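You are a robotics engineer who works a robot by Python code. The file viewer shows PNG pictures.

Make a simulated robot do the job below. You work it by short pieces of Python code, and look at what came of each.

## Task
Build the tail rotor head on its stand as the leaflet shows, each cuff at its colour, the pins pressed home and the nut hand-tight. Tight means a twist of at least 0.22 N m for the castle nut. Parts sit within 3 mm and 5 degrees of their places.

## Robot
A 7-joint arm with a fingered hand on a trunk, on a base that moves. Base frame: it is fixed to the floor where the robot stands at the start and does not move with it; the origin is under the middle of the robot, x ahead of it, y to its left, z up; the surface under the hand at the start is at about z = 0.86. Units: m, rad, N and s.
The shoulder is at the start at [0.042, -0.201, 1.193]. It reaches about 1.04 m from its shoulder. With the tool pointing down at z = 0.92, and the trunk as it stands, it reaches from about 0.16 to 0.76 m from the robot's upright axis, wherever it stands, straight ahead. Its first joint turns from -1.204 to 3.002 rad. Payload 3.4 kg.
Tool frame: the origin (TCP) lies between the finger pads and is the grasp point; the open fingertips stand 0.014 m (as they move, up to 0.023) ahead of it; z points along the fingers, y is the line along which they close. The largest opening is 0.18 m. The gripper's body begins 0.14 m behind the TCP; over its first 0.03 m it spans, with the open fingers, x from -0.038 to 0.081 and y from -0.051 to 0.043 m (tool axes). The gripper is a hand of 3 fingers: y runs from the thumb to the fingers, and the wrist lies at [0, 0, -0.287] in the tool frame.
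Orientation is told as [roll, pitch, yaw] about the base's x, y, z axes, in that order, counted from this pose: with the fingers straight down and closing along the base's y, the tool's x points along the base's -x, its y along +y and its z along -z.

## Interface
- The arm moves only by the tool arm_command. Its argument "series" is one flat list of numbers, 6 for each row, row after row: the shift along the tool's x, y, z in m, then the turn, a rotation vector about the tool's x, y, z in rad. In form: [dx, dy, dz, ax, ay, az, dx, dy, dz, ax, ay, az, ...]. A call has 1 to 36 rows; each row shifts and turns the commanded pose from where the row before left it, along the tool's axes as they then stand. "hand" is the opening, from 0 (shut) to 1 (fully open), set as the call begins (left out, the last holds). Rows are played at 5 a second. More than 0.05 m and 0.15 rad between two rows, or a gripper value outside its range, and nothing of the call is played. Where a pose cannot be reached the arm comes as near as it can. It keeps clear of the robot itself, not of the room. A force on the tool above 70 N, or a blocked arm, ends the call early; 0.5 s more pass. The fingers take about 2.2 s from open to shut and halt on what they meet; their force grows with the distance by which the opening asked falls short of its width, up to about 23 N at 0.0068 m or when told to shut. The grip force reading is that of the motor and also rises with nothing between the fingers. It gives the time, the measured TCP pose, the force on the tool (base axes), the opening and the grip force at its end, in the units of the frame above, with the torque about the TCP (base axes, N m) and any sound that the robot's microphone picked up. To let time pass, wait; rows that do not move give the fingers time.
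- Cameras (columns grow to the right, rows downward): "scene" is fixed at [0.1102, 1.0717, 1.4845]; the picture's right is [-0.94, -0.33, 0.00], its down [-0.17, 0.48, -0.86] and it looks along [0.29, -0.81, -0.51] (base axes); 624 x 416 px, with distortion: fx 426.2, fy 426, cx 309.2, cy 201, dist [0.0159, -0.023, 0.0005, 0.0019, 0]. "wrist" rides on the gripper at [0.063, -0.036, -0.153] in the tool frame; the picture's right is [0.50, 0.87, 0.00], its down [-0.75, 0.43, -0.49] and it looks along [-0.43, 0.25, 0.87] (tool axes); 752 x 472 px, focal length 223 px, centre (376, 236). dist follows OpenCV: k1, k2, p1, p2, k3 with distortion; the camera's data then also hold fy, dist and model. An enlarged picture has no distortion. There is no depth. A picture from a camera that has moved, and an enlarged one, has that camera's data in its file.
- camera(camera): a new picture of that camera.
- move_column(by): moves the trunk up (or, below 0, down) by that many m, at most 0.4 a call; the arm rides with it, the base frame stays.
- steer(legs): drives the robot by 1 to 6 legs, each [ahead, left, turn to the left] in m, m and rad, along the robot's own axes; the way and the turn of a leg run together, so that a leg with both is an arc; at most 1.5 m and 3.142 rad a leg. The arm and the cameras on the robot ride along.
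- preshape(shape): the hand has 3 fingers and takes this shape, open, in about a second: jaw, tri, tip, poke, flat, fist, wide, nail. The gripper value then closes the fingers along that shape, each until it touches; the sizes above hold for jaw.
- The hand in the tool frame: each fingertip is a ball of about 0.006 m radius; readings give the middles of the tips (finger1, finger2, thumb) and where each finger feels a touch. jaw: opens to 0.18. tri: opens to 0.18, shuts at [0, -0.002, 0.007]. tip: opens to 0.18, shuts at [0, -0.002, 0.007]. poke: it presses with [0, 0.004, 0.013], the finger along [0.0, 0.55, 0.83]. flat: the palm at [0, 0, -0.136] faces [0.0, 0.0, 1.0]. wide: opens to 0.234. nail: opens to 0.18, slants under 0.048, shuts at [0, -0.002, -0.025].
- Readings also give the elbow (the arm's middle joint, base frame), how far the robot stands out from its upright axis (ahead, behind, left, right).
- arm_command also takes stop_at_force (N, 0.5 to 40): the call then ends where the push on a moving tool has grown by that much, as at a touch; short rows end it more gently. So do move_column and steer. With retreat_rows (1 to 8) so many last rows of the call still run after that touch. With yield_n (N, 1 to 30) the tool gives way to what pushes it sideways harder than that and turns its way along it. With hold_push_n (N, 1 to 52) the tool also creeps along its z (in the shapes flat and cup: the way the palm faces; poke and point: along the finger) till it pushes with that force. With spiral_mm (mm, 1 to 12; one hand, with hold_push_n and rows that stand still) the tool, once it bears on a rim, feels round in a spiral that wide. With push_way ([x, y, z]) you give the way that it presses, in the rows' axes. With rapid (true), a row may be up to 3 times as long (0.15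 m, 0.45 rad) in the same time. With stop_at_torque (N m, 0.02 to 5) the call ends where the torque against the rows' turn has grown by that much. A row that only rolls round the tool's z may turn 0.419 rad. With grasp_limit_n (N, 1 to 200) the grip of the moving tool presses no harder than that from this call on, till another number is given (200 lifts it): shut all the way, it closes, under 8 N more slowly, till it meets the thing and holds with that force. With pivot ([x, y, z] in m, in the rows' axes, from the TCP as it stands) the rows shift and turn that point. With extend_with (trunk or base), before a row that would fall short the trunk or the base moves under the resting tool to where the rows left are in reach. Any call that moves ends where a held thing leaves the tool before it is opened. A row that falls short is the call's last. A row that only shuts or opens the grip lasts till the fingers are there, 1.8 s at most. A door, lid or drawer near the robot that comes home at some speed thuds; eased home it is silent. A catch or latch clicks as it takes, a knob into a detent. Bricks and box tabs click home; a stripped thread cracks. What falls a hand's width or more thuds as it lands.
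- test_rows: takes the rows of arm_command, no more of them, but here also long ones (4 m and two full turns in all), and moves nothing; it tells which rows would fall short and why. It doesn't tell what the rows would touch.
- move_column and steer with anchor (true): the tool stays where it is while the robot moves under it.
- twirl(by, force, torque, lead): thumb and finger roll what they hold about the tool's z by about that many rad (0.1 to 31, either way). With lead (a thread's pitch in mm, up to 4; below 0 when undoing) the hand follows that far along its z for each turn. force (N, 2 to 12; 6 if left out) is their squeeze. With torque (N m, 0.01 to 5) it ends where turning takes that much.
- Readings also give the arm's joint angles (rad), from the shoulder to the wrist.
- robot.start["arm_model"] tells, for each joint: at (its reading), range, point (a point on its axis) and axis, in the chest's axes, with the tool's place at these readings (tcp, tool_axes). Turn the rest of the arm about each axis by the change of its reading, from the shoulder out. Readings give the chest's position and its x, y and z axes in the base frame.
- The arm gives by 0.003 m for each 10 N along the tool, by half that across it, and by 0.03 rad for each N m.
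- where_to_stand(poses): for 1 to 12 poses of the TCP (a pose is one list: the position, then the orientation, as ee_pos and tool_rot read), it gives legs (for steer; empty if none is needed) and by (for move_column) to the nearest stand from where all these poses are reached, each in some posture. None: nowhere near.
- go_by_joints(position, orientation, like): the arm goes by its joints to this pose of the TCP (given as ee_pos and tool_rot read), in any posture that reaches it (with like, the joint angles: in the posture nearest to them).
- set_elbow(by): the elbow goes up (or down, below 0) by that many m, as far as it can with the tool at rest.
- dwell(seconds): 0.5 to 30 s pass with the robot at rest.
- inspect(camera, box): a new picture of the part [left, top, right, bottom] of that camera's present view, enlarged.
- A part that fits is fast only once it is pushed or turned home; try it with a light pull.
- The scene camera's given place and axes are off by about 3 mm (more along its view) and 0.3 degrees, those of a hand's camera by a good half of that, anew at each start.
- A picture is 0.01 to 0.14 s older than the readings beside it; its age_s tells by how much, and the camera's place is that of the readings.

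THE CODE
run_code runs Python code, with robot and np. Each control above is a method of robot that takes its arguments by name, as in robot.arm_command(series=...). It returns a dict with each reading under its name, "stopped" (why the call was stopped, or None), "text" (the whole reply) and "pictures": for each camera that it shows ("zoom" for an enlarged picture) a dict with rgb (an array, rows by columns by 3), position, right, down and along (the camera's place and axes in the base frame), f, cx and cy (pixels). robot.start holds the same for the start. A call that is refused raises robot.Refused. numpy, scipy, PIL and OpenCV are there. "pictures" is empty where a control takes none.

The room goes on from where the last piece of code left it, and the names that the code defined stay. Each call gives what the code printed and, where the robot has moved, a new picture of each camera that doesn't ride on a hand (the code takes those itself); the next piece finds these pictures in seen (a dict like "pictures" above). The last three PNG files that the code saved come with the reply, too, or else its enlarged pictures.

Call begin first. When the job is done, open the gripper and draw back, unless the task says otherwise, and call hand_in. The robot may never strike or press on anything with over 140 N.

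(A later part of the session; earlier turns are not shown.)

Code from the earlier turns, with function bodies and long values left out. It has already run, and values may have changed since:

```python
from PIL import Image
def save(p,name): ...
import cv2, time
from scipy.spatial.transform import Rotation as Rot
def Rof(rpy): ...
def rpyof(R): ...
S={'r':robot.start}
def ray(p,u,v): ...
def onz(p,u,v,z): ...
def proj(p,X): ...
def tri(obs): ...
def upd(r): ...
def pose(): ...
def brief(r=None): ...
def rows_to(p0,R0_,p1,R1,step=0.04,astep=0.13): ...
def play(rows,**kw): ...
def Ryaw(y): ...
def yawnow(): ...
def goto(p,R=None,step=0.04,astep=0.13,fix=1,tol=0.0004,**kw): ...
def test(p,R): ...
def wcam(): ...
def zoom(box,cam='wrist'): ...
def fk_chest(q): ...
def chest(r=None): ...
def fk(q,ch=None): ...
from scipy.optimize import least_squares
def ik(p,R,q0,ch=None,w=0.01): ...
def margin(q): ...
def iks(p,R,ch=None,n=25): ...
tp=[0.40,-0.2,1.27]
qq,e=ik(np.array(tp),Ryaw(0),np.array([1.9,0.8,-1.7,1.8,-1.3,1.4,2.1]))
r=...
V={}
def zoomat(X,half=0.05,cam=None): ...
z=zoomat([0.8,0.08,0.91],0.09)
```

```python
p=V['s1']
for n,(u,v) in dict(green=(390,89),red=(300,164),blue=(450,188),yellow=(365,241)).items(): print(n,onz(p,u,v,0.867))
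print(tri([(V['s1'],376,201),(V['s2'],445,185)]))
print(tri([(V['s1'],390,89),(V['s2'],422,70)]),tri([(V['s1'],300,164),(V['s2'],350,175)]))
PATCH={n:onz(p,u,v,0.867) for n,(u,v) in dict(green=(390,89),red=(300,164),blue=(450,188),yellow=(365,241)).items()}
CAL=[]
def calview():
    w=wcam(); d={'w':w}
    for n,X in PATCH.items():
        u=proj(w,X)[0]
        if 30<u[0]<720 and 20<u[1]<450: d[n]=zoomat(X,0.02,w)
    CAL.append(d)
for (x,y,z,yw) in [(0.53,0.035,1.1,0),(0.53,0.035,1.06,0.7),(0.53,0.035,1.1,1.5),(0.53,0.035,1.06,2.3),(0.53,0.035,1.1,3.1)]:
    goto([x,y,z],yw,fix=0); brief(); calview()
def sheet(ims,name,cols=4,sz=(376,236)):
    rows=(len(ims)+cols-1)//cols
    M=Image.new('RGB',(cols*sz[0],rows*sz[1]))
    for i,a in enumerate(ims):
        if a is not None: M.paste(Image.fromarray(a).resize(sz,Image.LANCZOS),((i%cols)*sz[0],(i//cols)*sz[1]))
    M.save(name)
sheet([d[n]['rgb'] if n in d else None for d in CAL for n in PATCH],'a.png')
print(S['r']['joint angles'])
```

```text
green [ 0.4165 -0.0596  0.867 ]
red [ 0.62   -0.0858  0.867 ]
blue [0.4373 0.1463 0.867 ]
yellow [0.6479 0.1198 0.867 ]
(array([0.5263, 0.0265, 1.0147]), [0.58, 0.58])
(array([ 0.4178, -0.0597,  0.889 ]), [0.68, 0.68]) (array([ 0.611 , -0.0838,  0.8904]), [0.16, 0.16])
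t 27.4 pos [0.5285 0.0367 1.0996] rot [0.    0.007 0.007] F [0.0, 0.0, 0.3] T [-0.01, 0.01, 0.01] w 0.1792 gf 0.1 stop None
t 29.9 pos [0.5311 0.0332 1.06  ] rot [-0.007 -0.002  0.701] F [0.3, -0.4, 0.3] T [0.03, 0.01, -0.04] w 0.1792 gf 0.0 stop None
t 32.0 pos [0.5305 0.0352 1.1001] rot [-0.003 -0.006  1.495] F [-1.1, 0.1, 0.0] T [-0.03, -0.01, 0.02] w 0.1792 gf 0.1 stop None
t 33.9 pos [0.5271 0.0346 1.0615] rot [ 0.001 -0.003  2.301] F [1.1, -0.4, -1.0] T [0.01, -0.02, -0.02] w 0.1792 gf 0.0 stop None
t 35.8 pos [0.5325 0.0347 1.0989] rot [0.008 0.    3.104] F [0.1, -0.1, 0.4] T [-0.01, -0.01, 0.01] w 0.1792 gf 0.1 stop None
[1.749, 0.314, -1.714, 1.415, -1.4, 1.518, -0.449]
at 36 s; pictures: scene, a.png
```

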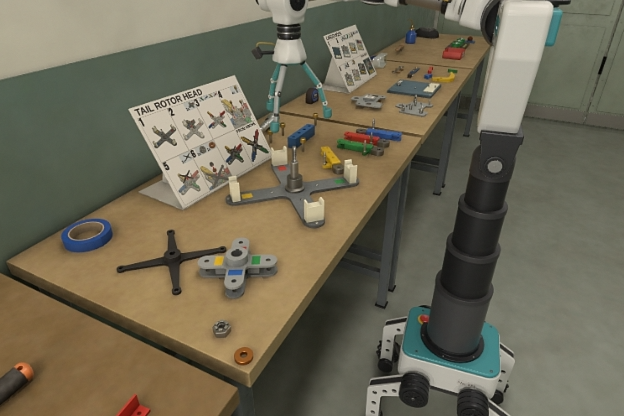

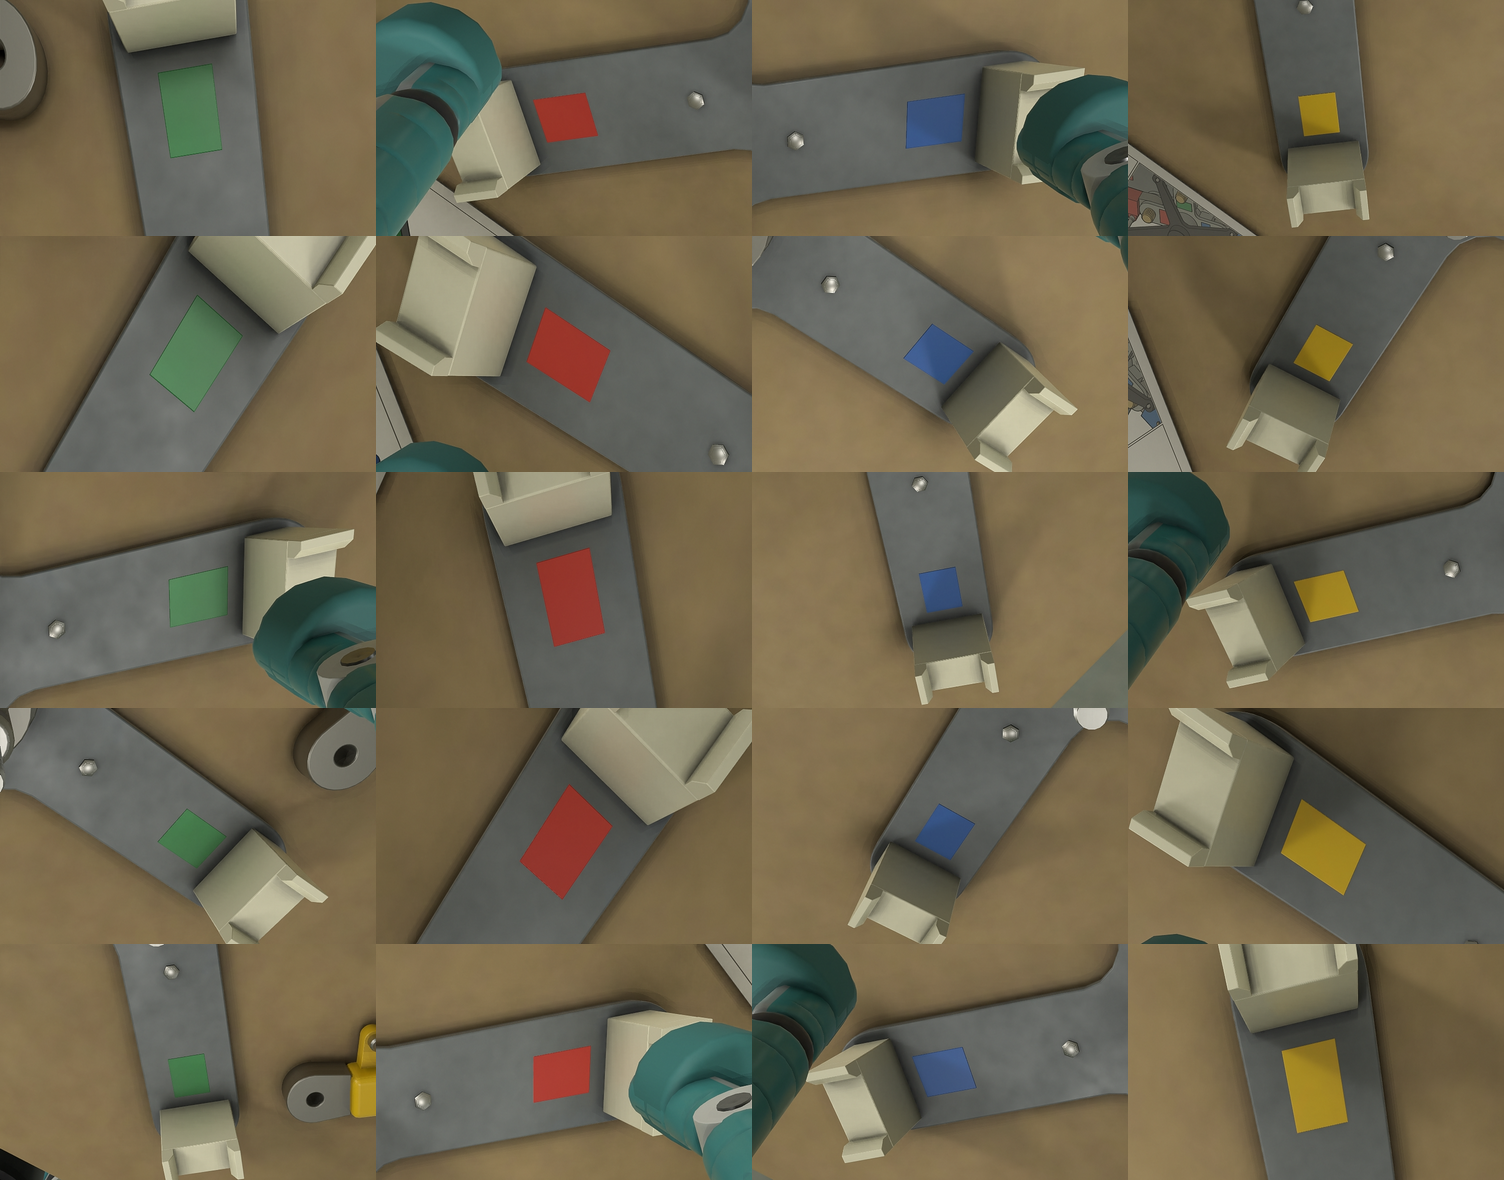

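```python
def Rt(yaw,tx=0,ty=0): return Rot.from_rotvec([tx,ty,0]).as_matrix()@Ryaw(yaw)
for (x,y,z,R) in [(0.52,0.035,1.1,Rt(3.9)),(0.5,0.0,1.12,Rt(2.5,0.35,0)),(0.5,0.035,1.12,Rt(1.5,0,-0.35)),(0.5,0.035,1.2,Rt(0.8))]:
    t=test([x,y,z],R)
    if 'every row' not in t: print(t); continue
    goto([x,y,z],R,fix=0); brief(); calview()
print({k:v for k,v in CAL[0]['green'].items() if k!='rgb'});print({k:v for k,v in CAL[0]['w'].items() if k!='rgb'})
def cmask(rgb,n):
    h=cv2.cvtColor(cv2.GaussianBlur(rgb,(3,3),0),cv2.COLOR_RGB2HSV).astype(int);H,Sa,Vv=h[...,0],h[...,1],h[...,2]
    if n=='green': return (H>50)&(H<80)&(Sa>55)
    if n=='red': return ((H<8)|(H>172))&(Sa>110)
    if n=='blue': return (H>100)&(H<120)&(Sa>90)
    if n=='yellow': return (H>18)&(H<30)&(Sa>150)
def quad(p,n):
    m=cmask(p['rgb'],n).astype(np.uint8)
    m=cv2.morphologyEx(m,cv2.MORPH_OPEN,np.ones((3,3),np.uint8))
    cs,_=cv2.findContours(m,cv2.RETR_EXTERNAL,cv2.CHAIN_APPROX_NONE)
    u=proj(p,PATCH[n])[0]
    cs=[c for c in cs if cv2.contourArea(c)>800]
    if not cs: return None
    c=min(cs,key=lambda c:np.linalg.norm(c[:,0].mean(0)-u))
    ap=cv2.approxPolyDP(c,0.04*cv2.arcLength(c,True),True)[:,0]
    if len(ap)!=4 or abs(cv2.contourArea(ap)/cv2.contourArea(c)-1)>0.06: return None
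    P=c[:,0].astype(float);L=[]
    for i in range(4):
        a,b=ap[i].astype(float),ap[(i+1)%4].astype(float);d=(b-a)/np.linalg.norm(b-a);nn=np.array([-d[1],d[0]])
        s=(P-a)@d;e=(P-a)@nn
        Q=P[(s>4)&(s<np.linalg.norm(b-a)-4)&(abs(e)<3.5)]
        if len(Q)<8: return None
        mu=Q.mean(0);vv=np.linalg.svd(Q-mu)[2][1];L.append(np.r_[vv,-vv@mu])
    Cn=[np.cross(L[i],L[(i+1)%4]) for i in range(4)];Cn=[x/x[2] for x in Cn]
    cc=np.cross(np.cross(Cn[0],Cn[2]),np.cross(Cn[1],Cn[3]));return cc[:2]/cc[2],np.array(Cn)[:,:2]
OBS=[]
for i,d in enumerate(CAL):
    for n in PATCH:
        if n in d:
            q_=quad(d[n],n)
            if q_ is not None: OBS.append((i,n,d[n],q_[0],q_[1]))
print(len(OBS))
for n in PATCH: print(n,tri([(o[2],*o[3]) for o in OBS if o[1]==n]))
```

```text
t 38.2 pos [0.519  0.0355 1.0995] rot [-0.002  0.004 -2.388] F [-0.2, 0.3, -0.1] T [0.02, 0.0, -0.02] w 0.1792 gf 0.0 stop None
t 41.3 pos [ 0.5001 -0.0002  1.122 ] rot [-0.284 -0.209  2.53 ] F [-0.3, -0.3, 0.4] T [0.01, 0.03, -0.03] w 0.1792 gf 0.0 stop None
t 43.6 pos [0.5008 0.0361 1.1185] rot [-0.35  -0.026  1.508] F [0.4, -0.7, 0.5] T [0.02, 0.0, 0.04] w 0.1792 gf 0.1 stop None
t 45.5 pos [0.4997 0.0342 1.1997] rot [0.001 0.001 0.798] F [-0.1, 0.8, -0.5] T [0.01, 0.03, 0.01] w 0.1792 gf 0.1 stop None
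{'position': array([0.4668, 0.0005, 1.2524]), 'right': array([-0.5065,  0.8622,  0.002 ]), 'down': array([0.7529, 0.441 , 0.4884]), 'along': array([ 0.4203,  0.2489, -0.8726]), 'f': 1332.4, 'cx': 495.4, 'cy': 1355.0, 'age_s': 0.09, 'pose': (array([0.5285, 0.0367, 1.0996]), array([[-1.   , -0.007, -0.007],
       [-0.007,  1.   , -0.   ],
       [ 0.007,  0.   , -1.   ]]))}
{'position': array([0.4668, 0.0005, 1.2524]), 'right': array([-0.5065,  0.8622,  0.002 ]), 'down': array([0.7529, 0.441 , 0.4884]), 'along': array([ 0.4203,  0.2489, -0.8726]), 'f': 223.2, 'cx': 376.0, 'cy': 236.0, 'age_s': 0.09, 'pose': (array([0.5285, 0.0367, 1.0996]), array([[-1.   , -0.007, -0.007],
       [-0.007,  1.   , -0.   ],
       [ 0.007,  0.   , -1.   ]]))}
35
green (array([ 0.4159, -0.058 ,  0.8816]), [1.07, 1.68, 0.31, 0.32, 1.54, 1.39, 3.22, 3.48])
red (array([ 0.6135, -0.083 ,  0.8796]), [0.96, 1.16, 0.53, 1.17, 1.18, 1.33, 2.76, 2.11, 2.32])
blue (array([0.4399, 0.1399, 0.8808]), [1.14, 1.82, 0.57, 0.69, 1.0, 2.33, 2.83, 2.35, 3.74])
yellow (array([0.6379, 0.1151, 0.881 ]), [0.64, 0.79, 0.85, 1.23, 0.53, 1.47, 2.9, 1.91, 2.98])
at 46 s; pictures: scene, 105_zoom.png, 106_zoom.png, 107_zoom.png
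```

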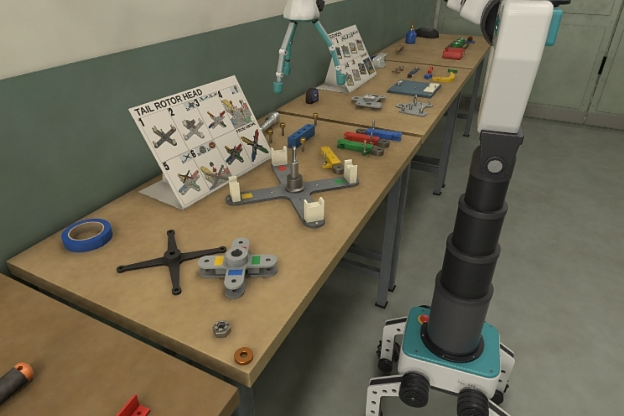

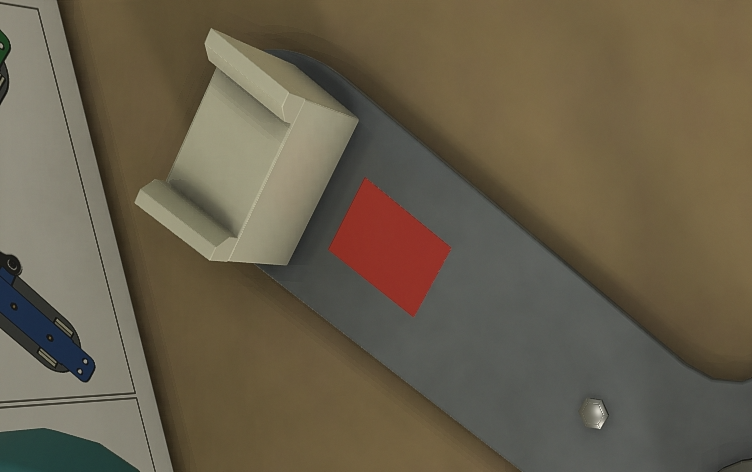

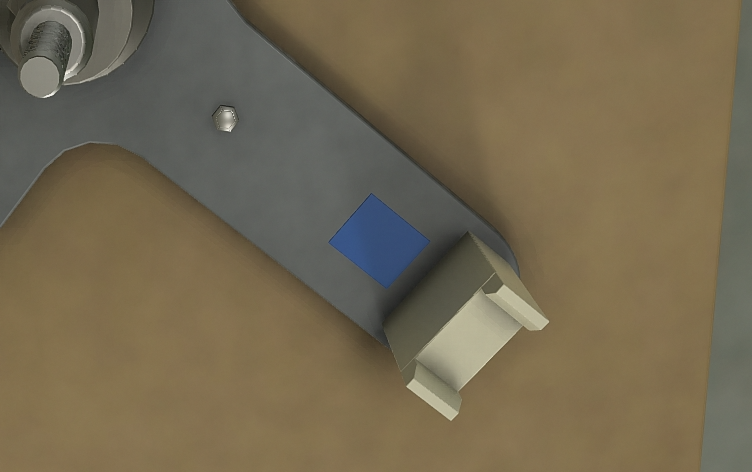

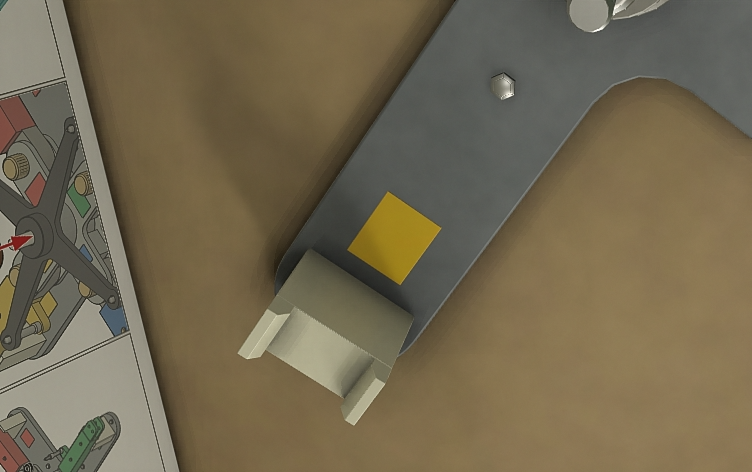

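```python
def corr(p,d):
    Rc=np.stack([p['right'],p['down'],p['along']],1)
    q=dict(p);q['position']=p['position']+Rc@d[:3];R2=Rc@Rot.from_rotvec(d[3:6]).as_matrix()
    q['right'],q['down'],q['along']=R2.T
    if len(d)>6: q['f']=p['f']*(1+d[6])
    return q
names=list(PATCH)
def solve(nd):
    def f(x):
        d=x[:nd];X=x[nd:].reshape(4,3)
        return np.concatenate([proj(corr(o[2],d),X[names.index(o[1])])[0]-o[3] for o in OBS])
    s=least_squares(f,np.r_[np.zeros(nd),np.array([PATCH[n] for n in names]).ravel()],x_scale=1e-3)
    J=s.jac;cov=np.linalg.inv(J.T@J)*np.mean(s.fun**2)
    print('rms px',np.sqrt(np.mean(s.fun**2)),'d',s.x[:nd]*1000,'sd',np.sqrt(np.diag(cov))[:nd]*1000);print(s.x[nd:].reshape(4,3),np.sqrt(np.diag(cov))[nd:nd+3])
    return s
s6=solve(6);s7=solve(7)
for o,e in zip(OBS,s6.fun.reshape(-1,2)): print(o[0],o[1],e.round(1),end=' | ')
```

```text
rms px 2.2514962158667884 d [  4.149   -0.6805  -2.6744   4.3279 -13.9506   6.9601] sd [1.0332 0.9531 1.7142 2.1481 2.6603 3.7978]
[[ 0.4104 -0.0602  0.8675]
 [ 0.616  -0.0887  0.867 ]
 [ 0.4388  0.1447  0.8686]
 [ 0.6439  0.1168  0.8688]] [0.0011 0.0006 0.0018]
rms px 2.246060647801637 d [  4.2519  -0.4905  -3.2381   4.9541 -14.1547   6.8409   2.7212] sd [1.0454 1.0066 1.9714 2.3984 2.6745 3.7951 4.6866]
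[[ 0.4105 -0.0601  0.8675]
 [ 0.6159 -0.0886  0.8671]
 [ 0.439   0.1446  0.8688]
 [ 0.6438  0.1168  0.8688]] [0.0011 0.0007 0.0018]
0 green [-1.8  3.3] | 0 red [0.8 1.2] | 0 blue [0.6 2.3] | 0 yellow [-0.1  3.7] | 1 green [ 1.4 -2.3] | 1 red [ 2.4 -1.3] | 1 blue [2.7 1.5] | 1 yellow [ 0.9 -0. ] | 2 green [0. 3.] | 2 red [0.  4.7] | 2 blue [0.5 1.8] | 2 yellow [2.3 2.1] | 3 green [-1.2 -0.7] | 3 red [ 2.4 -0.7] | 3 blue [ 0.6 -5.3] | 3 yellow [ 4.8 -4.2] | 4 green [-1.5 -3.1] | 4 red [-0.1 -0.8] | 4 blue [ 2.7 -3.9] | 4 yellow [ 0.4 -1.3] | 5 green [-3.1  1.2] | 5 red [-1.5  3.1] | 5 blue [-4.9  3.9] | 5 yellow [-3.5  0.2] | 6 green [-1.   0.6] | 6 red [ 0.5 -3.6] | 6 blue [-0.3 -0.5] | 6 yellow [-3.5 -0.9] | 7 red [0.2 1.7] | 7 blue [-0.8  1.2] | 7 yellow [1.  1.4] | 8 green [-1.6 -3.9] | 8 red [-2.1 -1.6] | 8 blue [ 0.4 -1.4] | 8 yellow [-0.3 -0.2] |
at 46 s; pictures: none, as the robot has not moved
```

```python
ANG={'yellow':0,'blue':1,'green':2,'red':3}
def patchpts(st,n):
    cx,cy,cz,th,rad,la,lb=st[:7]
    a=th+ANG[n]*np.pi/2;e=np.array([np.cos(a),np.sin(a),0]);t=np.array([-np.sin(a),np.cos(a),0]);c0=np.array([cx,cy,cz])+rad*e
    return c0,np.array([c0+sa*la/2*e+sb*lb/2*t for sa in(-1,1) for sb in (-1,1)])
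def tooljit(p,j):
    P,R=p['pose'];dR=Rot.from_rotvec(j[3:]).as_matrix();q=dict(p)
    q['position']=P+j[:3]+dR@(p['position']-P)
    for k in('right','down','along'): q[k]=dR@p[k]
    return q
def solve2(sp,sr,usef=False):
    nv=len(CAL)
    def f(x):
        d=x[:7].copy();st=x[7:14];J=x[14:].reshape(nv,6);out=[]
        for o in OBS:
            pc=corr(tooljit(o[2],J[o[0]]),d);c0,cs=patchpts(st,o[1])
            out.append((proj(pc,c0)[0]-o[3])/0.3)
            U=proj(pc,cs);out.append(np.array([U[np.argmin(np.linalg.norm(U-u,axis=1))]-u for u in o[4]]).ravel()/1.5)
        out.append((J/np.r_[[sp]*3,[sr]*3]).ravel());out.append(d/np.r_[[0.003]*3,[0.006]*3,0.01 if usef else 1e-5])
        return np.concatenate(out)
    s=least_squares(f,np.r_[s6.x[:6],0,0.527,0.028,0.867,0.65,0.146,0.03,0.022,np.zeros(nv*6)],x_scale=1e-3)
    sd=np.sqrt(np.diag(np.linalg.inv(s.jac.T@s.jac)))
    print('cost',2*s.cost,'d',s.x[:7]*1000,'sd',sd[:7]*1000);print('stand',s.x[7:14],sd[7:14]);print((s.x[14:].reshape(nv,6)*1000).round(2))
    print('centre res',np.sqrt(np.mean(s.fun[:len(OBS)*10].reshape(-1,10)[:,:2]**2))*0.3)
    return s
sa=solve2(0.0004,0.002);sb=solve2(0.0004,0.002,True)
```

```text
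cost 80.38562733854675 d [-0.648  -1.4111 -0.0493  3.8488 -0.6788  2.7658  0.0002] sd [0.3959 0.6189 1.2186 0.8283 2.0576 3.5355 0.01  ]
stand [0.5275 0.0285 0.8693 0.6584 0.1451 0.0299 0.0238] [0.0002 0.0002 0.0013 0.004  0.0005 0.0001 0.0001]
[[ 0.23  0.12  0.73  0.97 -0.92  0.95]
 [-0.46  0.02  0.78  0.88  1.67  0.27]
 [-0.27  0.38 -0.44  0.65  0.84  0.26]
 [ 0.32 -0.75 -0.94 -1.09 -0.33 -4.43]
 [ 0.24  0.11 -1.05  0.18 -2.02 -2.17]
 [-0.5   0.06  1.16 -0.25  0.59  1.1 ]
 [ 0.01  0.02  0.19  0.1  -0.92  0.03]
 [ 0.08  0.48 -0.53  1.52  0.34  1.43]
 [ 0.33 -0.44  0.09 -2.45 -2.43  2.55]]
centre res 0.10953944046293719
cost 79.12390105460238 d [-0.6326 -1.4778 -0.2531  3.6783 -0.7179  2.7091  0.8082] sd [0.3966 0.6215 1.232  0.8421 2.0579 3.5351 0.7197]
stand [0.5275 0.0285 0.8695 0.6584 0.145  0.0299 0.0238] [0.0002 0.0002 0.0013 0.004  0.0005 0.0001 0.0001]
[[ 0.23  0.11  0.73  1.06 -0.96  0.96]
 [-0.45  0.05  0.79  0.92  1.65  0.28]
 [-0.25  0.38 -0.44  0.67  0.94  0.28]
 [ 0.31 -0.74 -0.93 -1.09 -0.32 -4.42]
 [ 0.24  0.13 -1.05  0.1  -2.02 -2.15]
 [-0.49  0.05  1.16 -0.24  0.54  1.11]
 [-0.    0.    0.15  0.26 -1.02 -0.05]
 [ 0.09  0.46 -0.51  1.56  0.3   1.41]
 [ 0.33 -0.45  0.09 -2.54 -2.44  2.55]]
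centre res 0.10338499783414937
at 46 s; pictures: none, as the robot has not moved
```

```python
DC=sa.x[:6].copy();ST=sa.x[7:14].copy();ST[4:7]=[0.145,0.03,0.0238]
for n in PATCH: PATCH[n]=patchpts(ST,n)[0]
def locate(verbose=False):
    w=wcam();ob=[]
    for n,X in PATCH.items():
        u=proj(w,X)[0]
        if 30<u[0]<720 and 20<u[1]<450:
            z=zoomat(X,0.02,w);q_=quad(z,n)
            if q_ is not None: ob.append((n,z,*q_))
    def f(j):
        out=[j/np.r_[[0.003]*3,[0.005]*3]]
        for n,z,c_,cs_ in ob:
            pc=corr(tooljit(z,j),DC);c0,cs=patchpts(ST,n)
            out.append((proj(pc,c0)[0]-c_)/0.2)
            U=proj(pc,cs);out.append(np.array([U[np.argmin(np.linalg.norm(U-u,axis=1))]-u for u in cs_]).ravel()/1.5)
        return np.concatenate(out)
    s=least_squares(f,np.zeros(6),x_scale=1e-3)
    return s.x,len(ob),2*s.cost
goto([0.5275,0.0285,1.1],0.7,fix=0)
for mv in ([0,0,0],[0,0,0],[0.001,0,0],[0.001,0,0],[0.001,0,0],[-0.001,0,0],[-0.001,0,0],[-0.001,0,0],[0,0.001,0],[0,0.001,0],[0,-0.001,0],[0,-0.001,0],[0,0,0.001],[0,0,0.001],[0,0,-0.001],[0,0,-0.001],[0,0,-0.02],[0,0,0.02],[0.02,0,0],[-0.02,0,0]):
    P,R=pose();play([list(R.T@np.array(mv,float))+[0,0,0]])
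    j,n_,c_=locate();P,R=pose()
    print(mv,'read',((P-[0.5275,0.0285,1.1])*1000).round(1),S['r']['tool_rot'],'true',((P+j[:3]-[0.5275,0.0285,1.1])*1000).round(2),(rpyof(Rot.from_rotvec(j[3:]).as_matrix()@R)*1000).round(1),'j',(j*1000).round(1),n_,round(c_))
save(wcam(),'a.png')
```

```text
[0, 0, 0] read [-0.2  0.2 -0.7] [0.0, -0.003, 0.701] true [-0.42 -0.82 -0.17] [  0.9  -2.8 701.4] j [-0.2 -1.   0.5  0.6  0.7  0.4] 4 2
[0, 0, 0] read [-0.2  0.1 -0.8] [0.0, -0.003, 0.701] true [-0.43 -0.91 -0.27] [  0.9  -2.5 701.4] j [-0.2 -1.   0.5  0.4  0.9  0.4] 4 3
[0.001, 0, 0] read [1.3 2.  1.4] [-0.002, -0.003, 0.701] true [2.   1.74 1.83] [ -1.3  -3.7 701.1] j [ 0.7 -0.3  0.4  0.9 -0.1  0.1] 4 2
[0.001, 0, 0] read [ 2.8 -0.1  0.4] [0.0, -0.003, 0.701] true [2.6  0.62 0.58] [  0.9  -4.1 703. ] j [-0.2  0.7  0.2  1.5 -0.2  2. ] 4 5
[0.001, 0, 0] read [4.1 1.2 0.3] [0.0, -0.003, 0.701] true [3.31 1.51 0.39] [ -0.2  -4.  701.9] j [-0.8  0.3  0.1  0.5 -0.9  0.9] 4 4
[-0.001, 0, 0] read [ 2.   0.4 -0.8] [-0.002, -0.003, 0.701] true [ 3.1   0.78 -1.16] [ -2.4  -3.6 700.6] j [ 1.1  0.4 -0.4  0.1 -0.7 -0.4] 4 3
[-0.001, 0, 0] read [1.2 0.3 1. ] [-0.002, -0.003, 0.701] true [3.18 0.69 2.42] [ -1.6  -3.3 702.1] j [2.  0.4 1.4 0.5 0.  1.1] 4 4
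[-0.001, 0, 0] read [-0.3 -0.7  0.1] [-0.002, -0.003, 0.701] true [ 0.   -0.96 -0.03] [ -2.5  -4.  702. ] j [ 0.3 -0.3 -0.1  0.2 -1.1  1. ] 4 3
[0, 0.001, 0] read [ 1.   0.9 -0.7] [-0.002, -0.003, 0.701] true [ 1.31  0.95 -0.6 ] [ -2.1  -4.  701.6] j [ 0.3  0.1  0.1  0.6 -0.9  0.6] 4 2
[0, 0.001, 0] read [0.  1.7 0.6] [0.0, -0.003, 0.701] true [ 0.42  1.36 -0.02] [ -0.9  -2.5 702.4] j [ 0.4 -0.3 -0.6 -1.1 -0.2  1.4] 4 2
[0, -0.001, 0] read [-0.3  1.7 -0.4] [-0.002, -0.003, 0.701] true [ 0.26  2.99 -1.52] [ -1.5  -3.5 702.9] j [ 0.6  1.3 -1.1  0.7 -0.1  1.9] 4 3
[0, -0.001, 0] read [ 0.7 -0.9  0.9] [0.0, -0.003, 0.701] true [0.05 0.11 0.66] [  0.2  -2.4 701.1] j [-0.7  1.  -0.2 -0.2  0.5  0.1] 4 3
[0, 0, 0.001] read [ 0.7 -0.8  0.9] [0.0, -0.003, 0.701] true [0.02 0.01 0.67] [  0.3  -2.5 701.3] j [-0.7  0.8 -0.2 -0.1  0.6  0.3] 4 2
[0, 0, 0.001] read [ 0.4 -1.1  2.2] [-0.002, -0.003, 0.701] true [ 1.05 -0.87  1.86] [ -1.3  -2.9 700.9] j [ 0.7  0.2 -0.3  0.5  0.5 -0.1] 4 3
[0, 0, -0.001] read [ 0.4 -0.4  0.8] [0.0, -0.003, 0.701] true [ 0.91 -0.18  2.22] [  0.6  -3.4 703. ] j [0.5 0.2 1.4 0.8 0.1 2. ] 4 2
[0, 0, -0.001] read [-0.2 -0.3  0.1] [0.0, -0.003, 0.701] true [0.57 0.1  0.42] [  0.1  -3.9 702.3] j [ 0.8  0.4  0.3  0.7 -0.6  1.3] 4 2
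[0, 0, -0.02] read [ -0.1  -1.2 -19.6] [-0.002, -0.003, 0.701] true [  1.15  -1.29 -18.98] [ -1.2  -2.5 700.9] j [ 1.2 -0.1  0.6  0.3  0.9 -0.1] 4 5
[0, 0, 0.02] read [0.7 1.7 1. ] [0.0, -0.003, 0.701] true [0.27 1.62 1.77] [ -1.3  -3.2 701.9] j [-0.4 -0.1  0.8 -0.9 -0.9  0.9] 4 3
[0.02, 0, 0] read [20.8 -0.1  0.6] [0.0, -0.003, 0.701] true [22.45 -0.54 -0.66] [  1.   -2.1 702. ] j [ 1.6 -0.4 -1.3  0.2  1.3  1. ] 4 5
[-0.02, 0, 0] read [ 0.6 -0.9 -0.8] [-0.002, -0.005, 0.701] true [ 1.07 -1.85 -0.63] [ -4.5  -6.3 702.6] j [ 0.5 -1.   0.2 -1.1 -2.6  1.6] 4 3
at 59 s; pictures: scene, a.png
```

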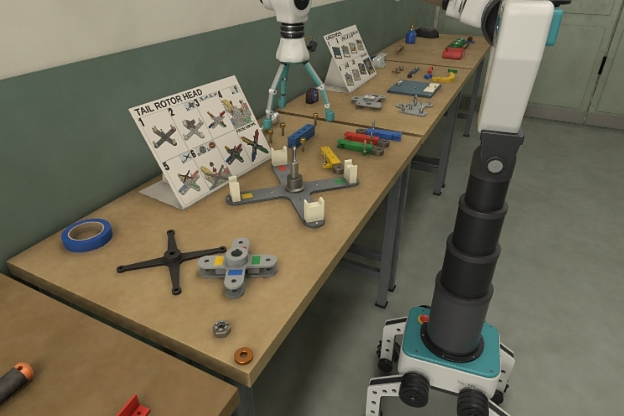

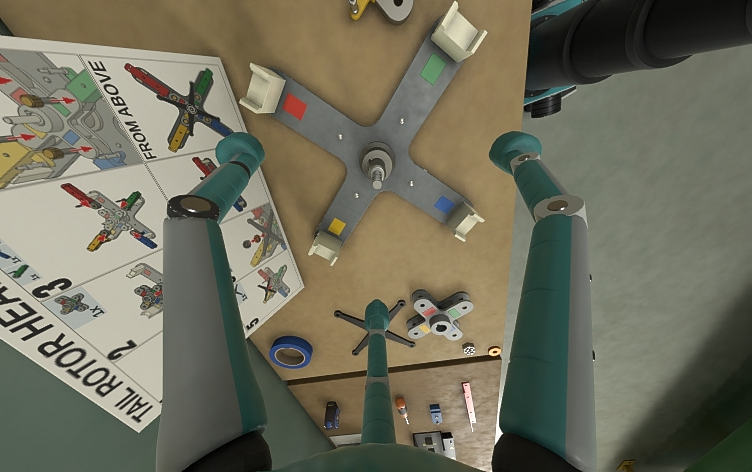

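```python
DC[:]=DC
CMD={'p':np.array([0.5275,0.0285,1.1])+[0.0005,0,0.0003],'R':Rof([-0.001,-0.003,0.701])}
def sync():
    CMD['p'],CMD['R']=pose()
def play(rows,**kw):
    r=None
    for i in range(0,len(rows),36):
        ch=rows[i:i+36]
        r=upd(robot.arm_command(series=[float(x) for row in ch for x in row],**kw))
        for row in ch:
            CMD['p']=CMD['p']+CMD['R']@np.array(row[:3]);CMD['R']=CMD['R']@Rot.from_rotvec(row[3:]).as_matrix()
        if r['stopped'] or any(k in kw for k in('hold_push_n','yield_n','pivot')): sync()
        if r['stopped']: print('STOPPED:',r['stopped']); break
    P,R=pose()
    if np.linalg.norm(P-CMD['p'])>0.006 or np.linalg.norm(Rot.from_matrix(R.T@CMD['R']).as_rotvec())>0.03:
        print('cmd/meas differ',P-CMD['p'],Rot.from_matrix(R@CMD['R'].T).as_rotvec()); sync()
    return r
def goto(p,R=None,step=0.04,astep=0.13,**kw):
    kw.pop('fix',None)
    if R is None: R=CMD['R']
    elif np.isscalar(R): R=Ryaw(R)
    return play(rows_to(CMD['p'],CMD['R'],np.array(p,float),R,step,astep),**kw)
def rel(d,step=0.04,**kw): return goto(CMD['p']+np.array(d,float),None,step,**kw)
def hand(h,n=3,**kw): return play([[0]*6]*n,hand=float(h),**kw)
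def wcam():
    p=robot.camera(camera='wrist')['pictures']['wrist']; p['pose']=pose(); return p
def C_(p): return corr(p,DC)
goto([0.46,0.06,1.04],0.0); brief()
w=wcam();save(w,'a.png')
V['m1']=zoomat([0.5275,0.0285,0.94],0.06,w);save(V['m1'],'b.png')
goto([0.5,-0.03,1.04],1.5); brief()
w=wcam();V['m2']=zoomat([0.5275,0.0285,0.94],0.06,w);save(V['m2'],'c.png')
```

```text
t 60.5 pos [0.4604 0.0586 1.0398] rot [-0.006 -0.003  0.001] F [1.0, -0.3, 0.2] T [0.0, 0.01, -0.02] w 0.1792 gf 0.0 stop None
t 63.4 pos [ 0.4999 -0.0319  1.04  ] rot [0.004 0.009 1.502] F [0.2, 0.2, -0.1] T [0.01, 0.02, 0.02] w 0.1792 gf 0.0 stop None
at 63 s; pictures: scene, a.png, b.png, c.png
```

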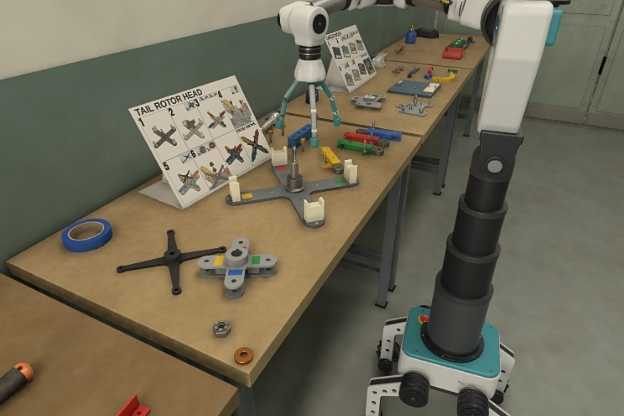

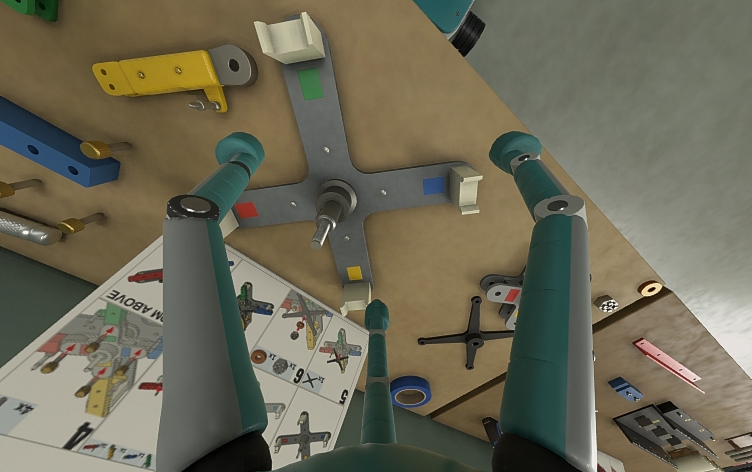

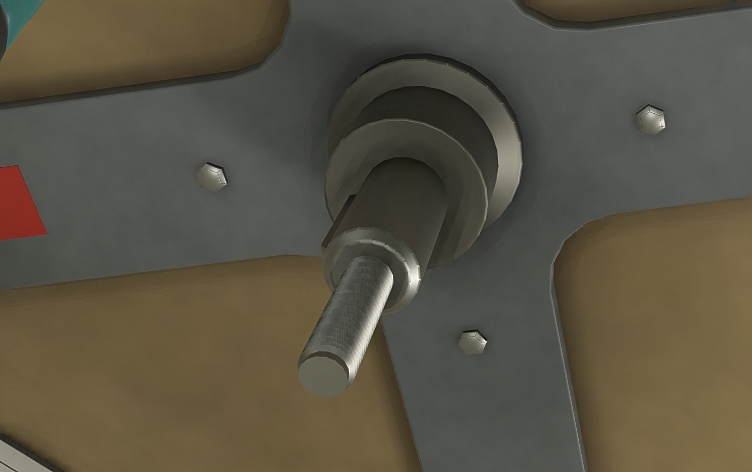

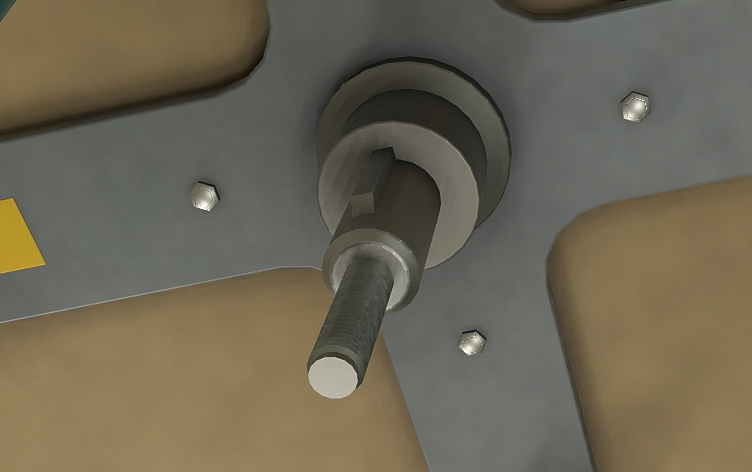

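```python
def T_(p,j=None): return corr(tooljit(p,np.zeros(6) if j is None else j),DC)
j,n_,c_=locate();print(j*1000,n_,c_)
m2=T_(V['m2'],j)
AXc=ST[:2].copy()
def onaxis(p,u,v,xy):
    o,d=ray(p,u,v);t=np.dot(np.array(xy)-o[:2],d[:2])/np.dot(d[:2],d[:2]);X=o+t*d
    return X[2],np.linalg.norm(X[:2]-xy),np.dot(X-o,p['along'])/p['f']
for n,(u,v,rp) in dict(top=(333,378,24.5),shoulder=(371,279,41),shoulder_out=(371,271,48),collar=(399,196,80),flange=(414,147,97)).items():
    z,e,s=onaxis(m2,u,v,AXc);print(n,round(z,4),round(e,4),round(rp*s,4))
def circ(c,r,n=60,R=np.eye(3)):
    a=np.linspace(0,2*np.pi,n);return np.array(c)+np.stack([r*np.cos(a),r*np.sin(a),0*a],1)@R.T
def overlay(p,curves,name=None,col=(255,0,255),up=1,pts=None):
    im=np.ascontiguousarray(p['rgb']).copy()
    if up!=1: im=cv2.resize(im,None,fx=up,fy=up,interpolation=cv2.INTER_CUBIC)
    for cv in curves:
        U=(proj(p,cv)+0.5)*up-0.5
        cv2.polylines(im,[np.round(U*16).astype(np.int32)],False,col,1,cv2.LINE_AA,4)
    if name: Image.fromarray(im).save(name)
    return im
V['cg']=T_(zoomat(patchpts(ST,'green')[0]+[-0.025,-0.02,0.03],0.04),j);save(V['cg'],'a.png')
V['cr']=T_(zoomat(patchpts(ST,'red')[0]+[0.02,-0.025,0.03],0.04),j);save(V['cr'],'b.png')
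V['cy']=T_(zoomat(patchpts(ST,'yellow')[0]+[0.025,0.02,0.03],0.04),j);save(V['cy'],'c.png')
```

```text
[ 0.458   0.5603 -0.3694  1.8132  0.3536 -0.6657] 4 3.8152040997275214
top 1.0052 0.0001 0.005
shoulder 0.9595 0.0005 0.0099
shoulder_out 0.9556 0.0001 0.0117
collar 0.9069 0.0001 0.0227
flange 0.8665 0.001 0.0306
at 63 s; pictures: a.png, b.png, c.png
```

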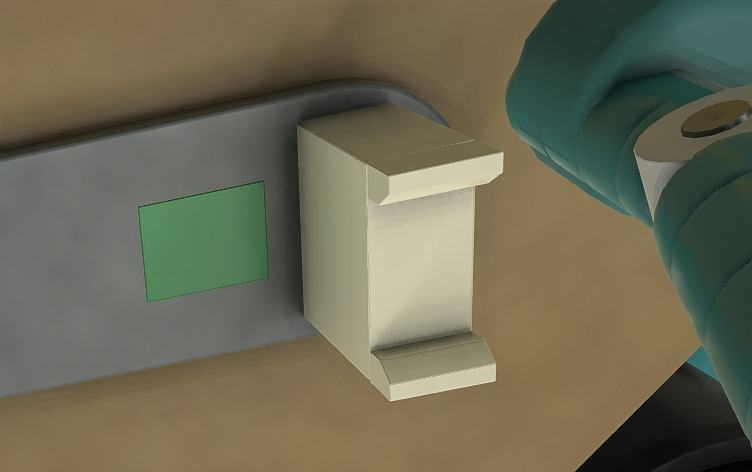

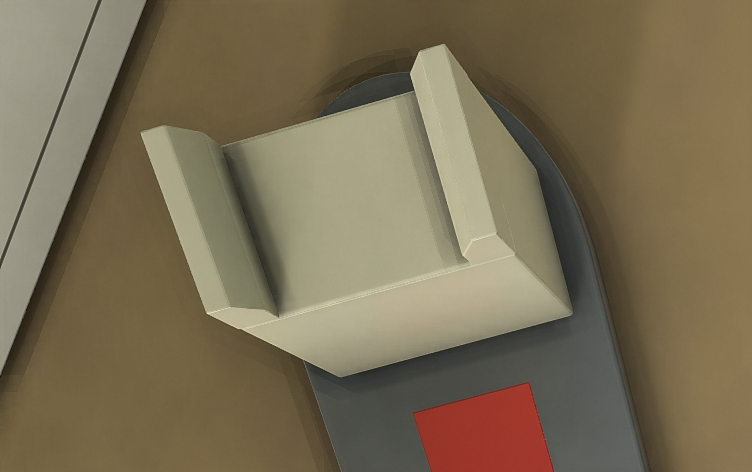

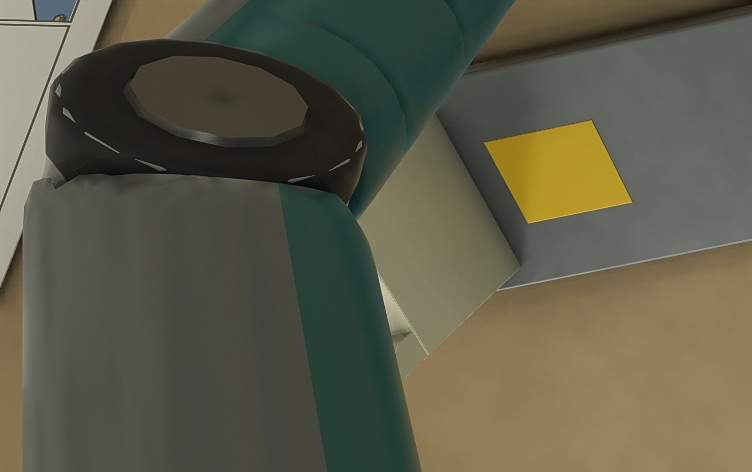

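```python
def armF(n):
    a=ST[3]+ANG[n]*np.pi/2
    return np.array([ST[0],ST[1],0]),Rot.from_euler('z',a).as_matrix()
def local(p,n):
    o,Rm=armF(n);q=dict(p);q['position']=Rm.T@(p['position']-o)
    for k in('right','down','along'): q[k]=Rm.T@p[k]
    return q
g=local(V['cg'],'green');rr=local(V['cr'],'red')
print(g['position'],rr['position'])
for nm,a,b in [('base inner A',(298,124),(341,377)),('base inner B',(304,317),(572,315)),('floor outer inner-edge A',(366,164),(243,329)),('floor B',(369,378),(514,254)),('floor wall B',(370,351),(468,263)),('top A in',(388,175),(207,313)),('top A out',(503,152),(140,133)),('top B in',(390,400),(497,235)),('top B out',(495,381),(444,44)),('top B in2',(389,384),(473,238))]:
    print(nm,tri([(g,*a),(rr,*b)]))
print(onz(g,298,124,ST[2]),onz(g,304,317,ST[2]),onz(rr,341,377,ST[2]),onz(rr,572,315,ST[2]))
```

```text
[0.0711 0.1019 1.1922] [ 0.1019 -0.0711  1.1922]
base inner A (array([0.1682, 0.0234, 0.8698]), [0.23, 0.23])
base inner B (array([ 0.1679, -0.0237,  0.8702]), [0.07, 0.07])
floor outer inner-edge A (array([0.1681, 0.0235, 0.9144]), [0.09, 0.09])
floor B (array([ 0.1682, -0.0235,  0.9143]), [0.06, 0.06])
floor wall B (array([ 0.168 , -0.0163,  0.9164]), [0.12, 0.12])
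top A in (array([0.1681, 0.0239, 0.9267]), [0.01, 0.01])
top A out (array([0.1897, 0.0239, 0.9272]), [0.08, 0.08])
top B in (array([ 0.1681, -0.0238,  0.9267]), [0.18, 0.18])
top B out (array([ 0.1898, -0.0239,  0.9272]), [0.05, 0.05])
top B in2 (array([ 0.1682, -0.0202,  0.9267]), [0.1, 0.1])
[0.1685 0.0233 0.8693] [ 0.1683 -0.024   0.8693] [0.168  0.0234 0.8693] [ 0.168  -0.0236  0.8693]
at 63 s; pictures: none, as the robot has not moved
```

```python
goto([0.49,-0.05,1.08],1.2)
goto([0.48,-0.2,1.0],0.9); brief()
w=wcam();save(w,'a.png')
V['y1']=T_(zoomat([0.486,-0.2,0.88],0.06,w));save(V['y1'],'b.png')
goto([0.49,-0.22,1.0],2.4); brief()
w=wcam();V['y2']=T_(zoomat([0.486,-0.2,0.88],0.06,w));save(V['y2'],'c.png')
```

```text
t 66.2 pos [ 0.4797 -0.2013  0.9995] rot [-0.001  0.004  0.898] F [0.7, 0.9, 0.4] T [0.01, 0.0, 0.01] w 0.1792 gf 0.0 stop None
t 69.1 pos [ 0.4895 -0.2209  1.0008] rot [ 0.008 -0.001  2.4  ] F [-0.6, 0.4, -0.3] T [0.02, 0.0, 0.03] w 0.1792 gf 0.1 stop None
at 69 s; pictures: scene, a.png, b.png, c.png
```

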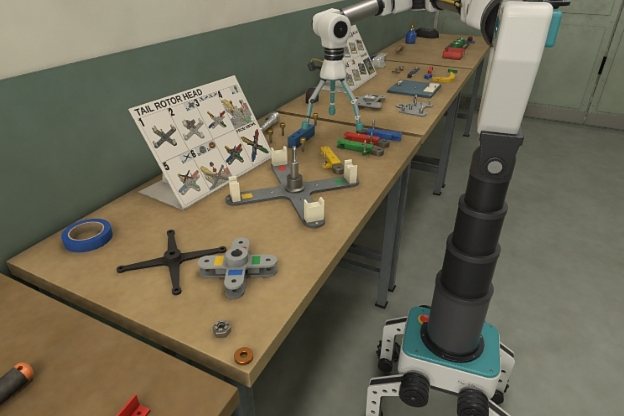

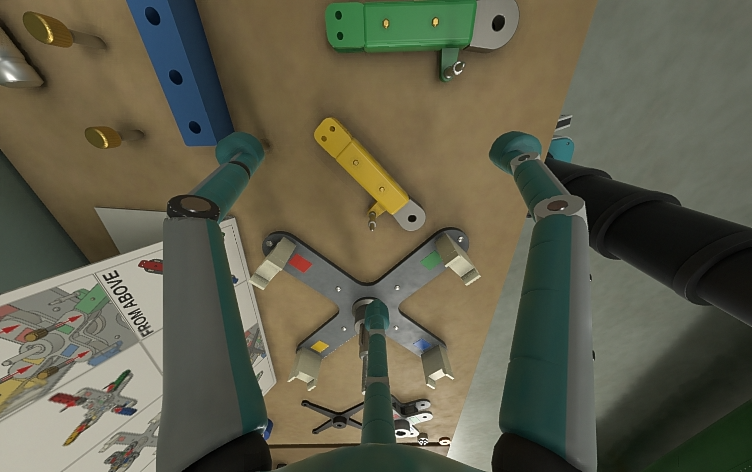

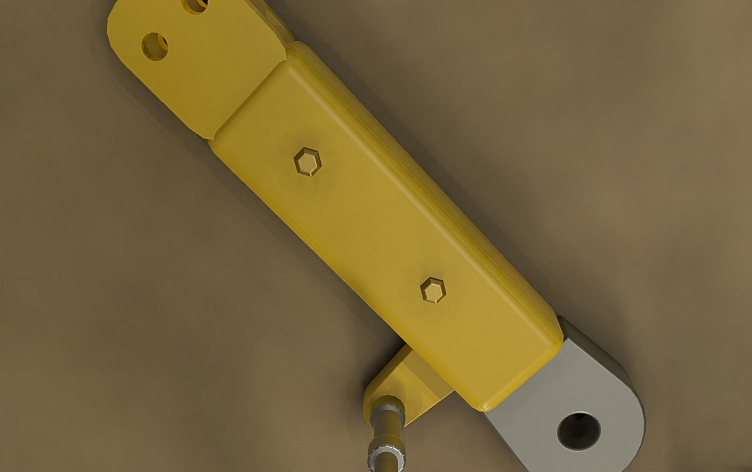

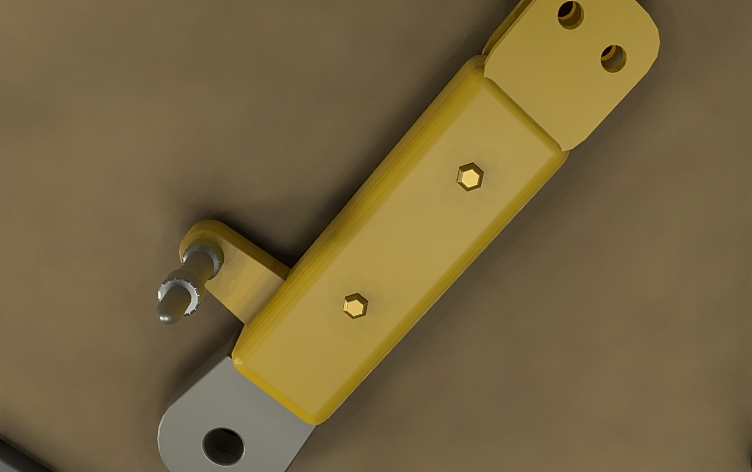

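```python
V['y2b']=T_(zoomat([0.486,-0.2,0.88],0.08));save(V['y2b'],'a.png')
goto([0.42,-0.3,1.0],1.0); brief()
goto([0.38,-0.26,0.98],-0.2); brief()
w=wcam();V['y3']=T_(zoomat([0.486,-0.2,0.88],0.075,w));save(V['y3'],'b.png')
goto([0.58,-0.18,1.02],2.0)
goto([0.59,-0.14,1.0],3.0); brief()
w=wcam();V['y4']=T_(zoomat([0.486,-0.2,0.88],0.075,w));save(V['y4'],'c.png')
```

```text
t 71.8 pos [ 0.4194 -0.3011  1.0009] rot [ 0.    -0.004  1.005] F [-0.9, 0.1, -0.3] T [0.0, 0.0, -0.04] w 0.1792 gf 0.2 stop None
t 74.2 pos [ 0.3784 -0.2611  0.9799] rot [-0.002  0.004 -0.205] F [0.8, 0.1, -0.3] T [-0.02, 0.01, 0.01] w 0.1792 gf 0.1 stop None
t 80.2 pos [ 0.588  -0.1413  1.0007] rot [ 0.008 -0.006  2.998] F [0.0, 0.3, 0.0] T [0.02, 0.0, -0.01] w 0.1792 gf 0.1 stop None
at 80 s; pictures: scene, a.png, b.png, c.png
```

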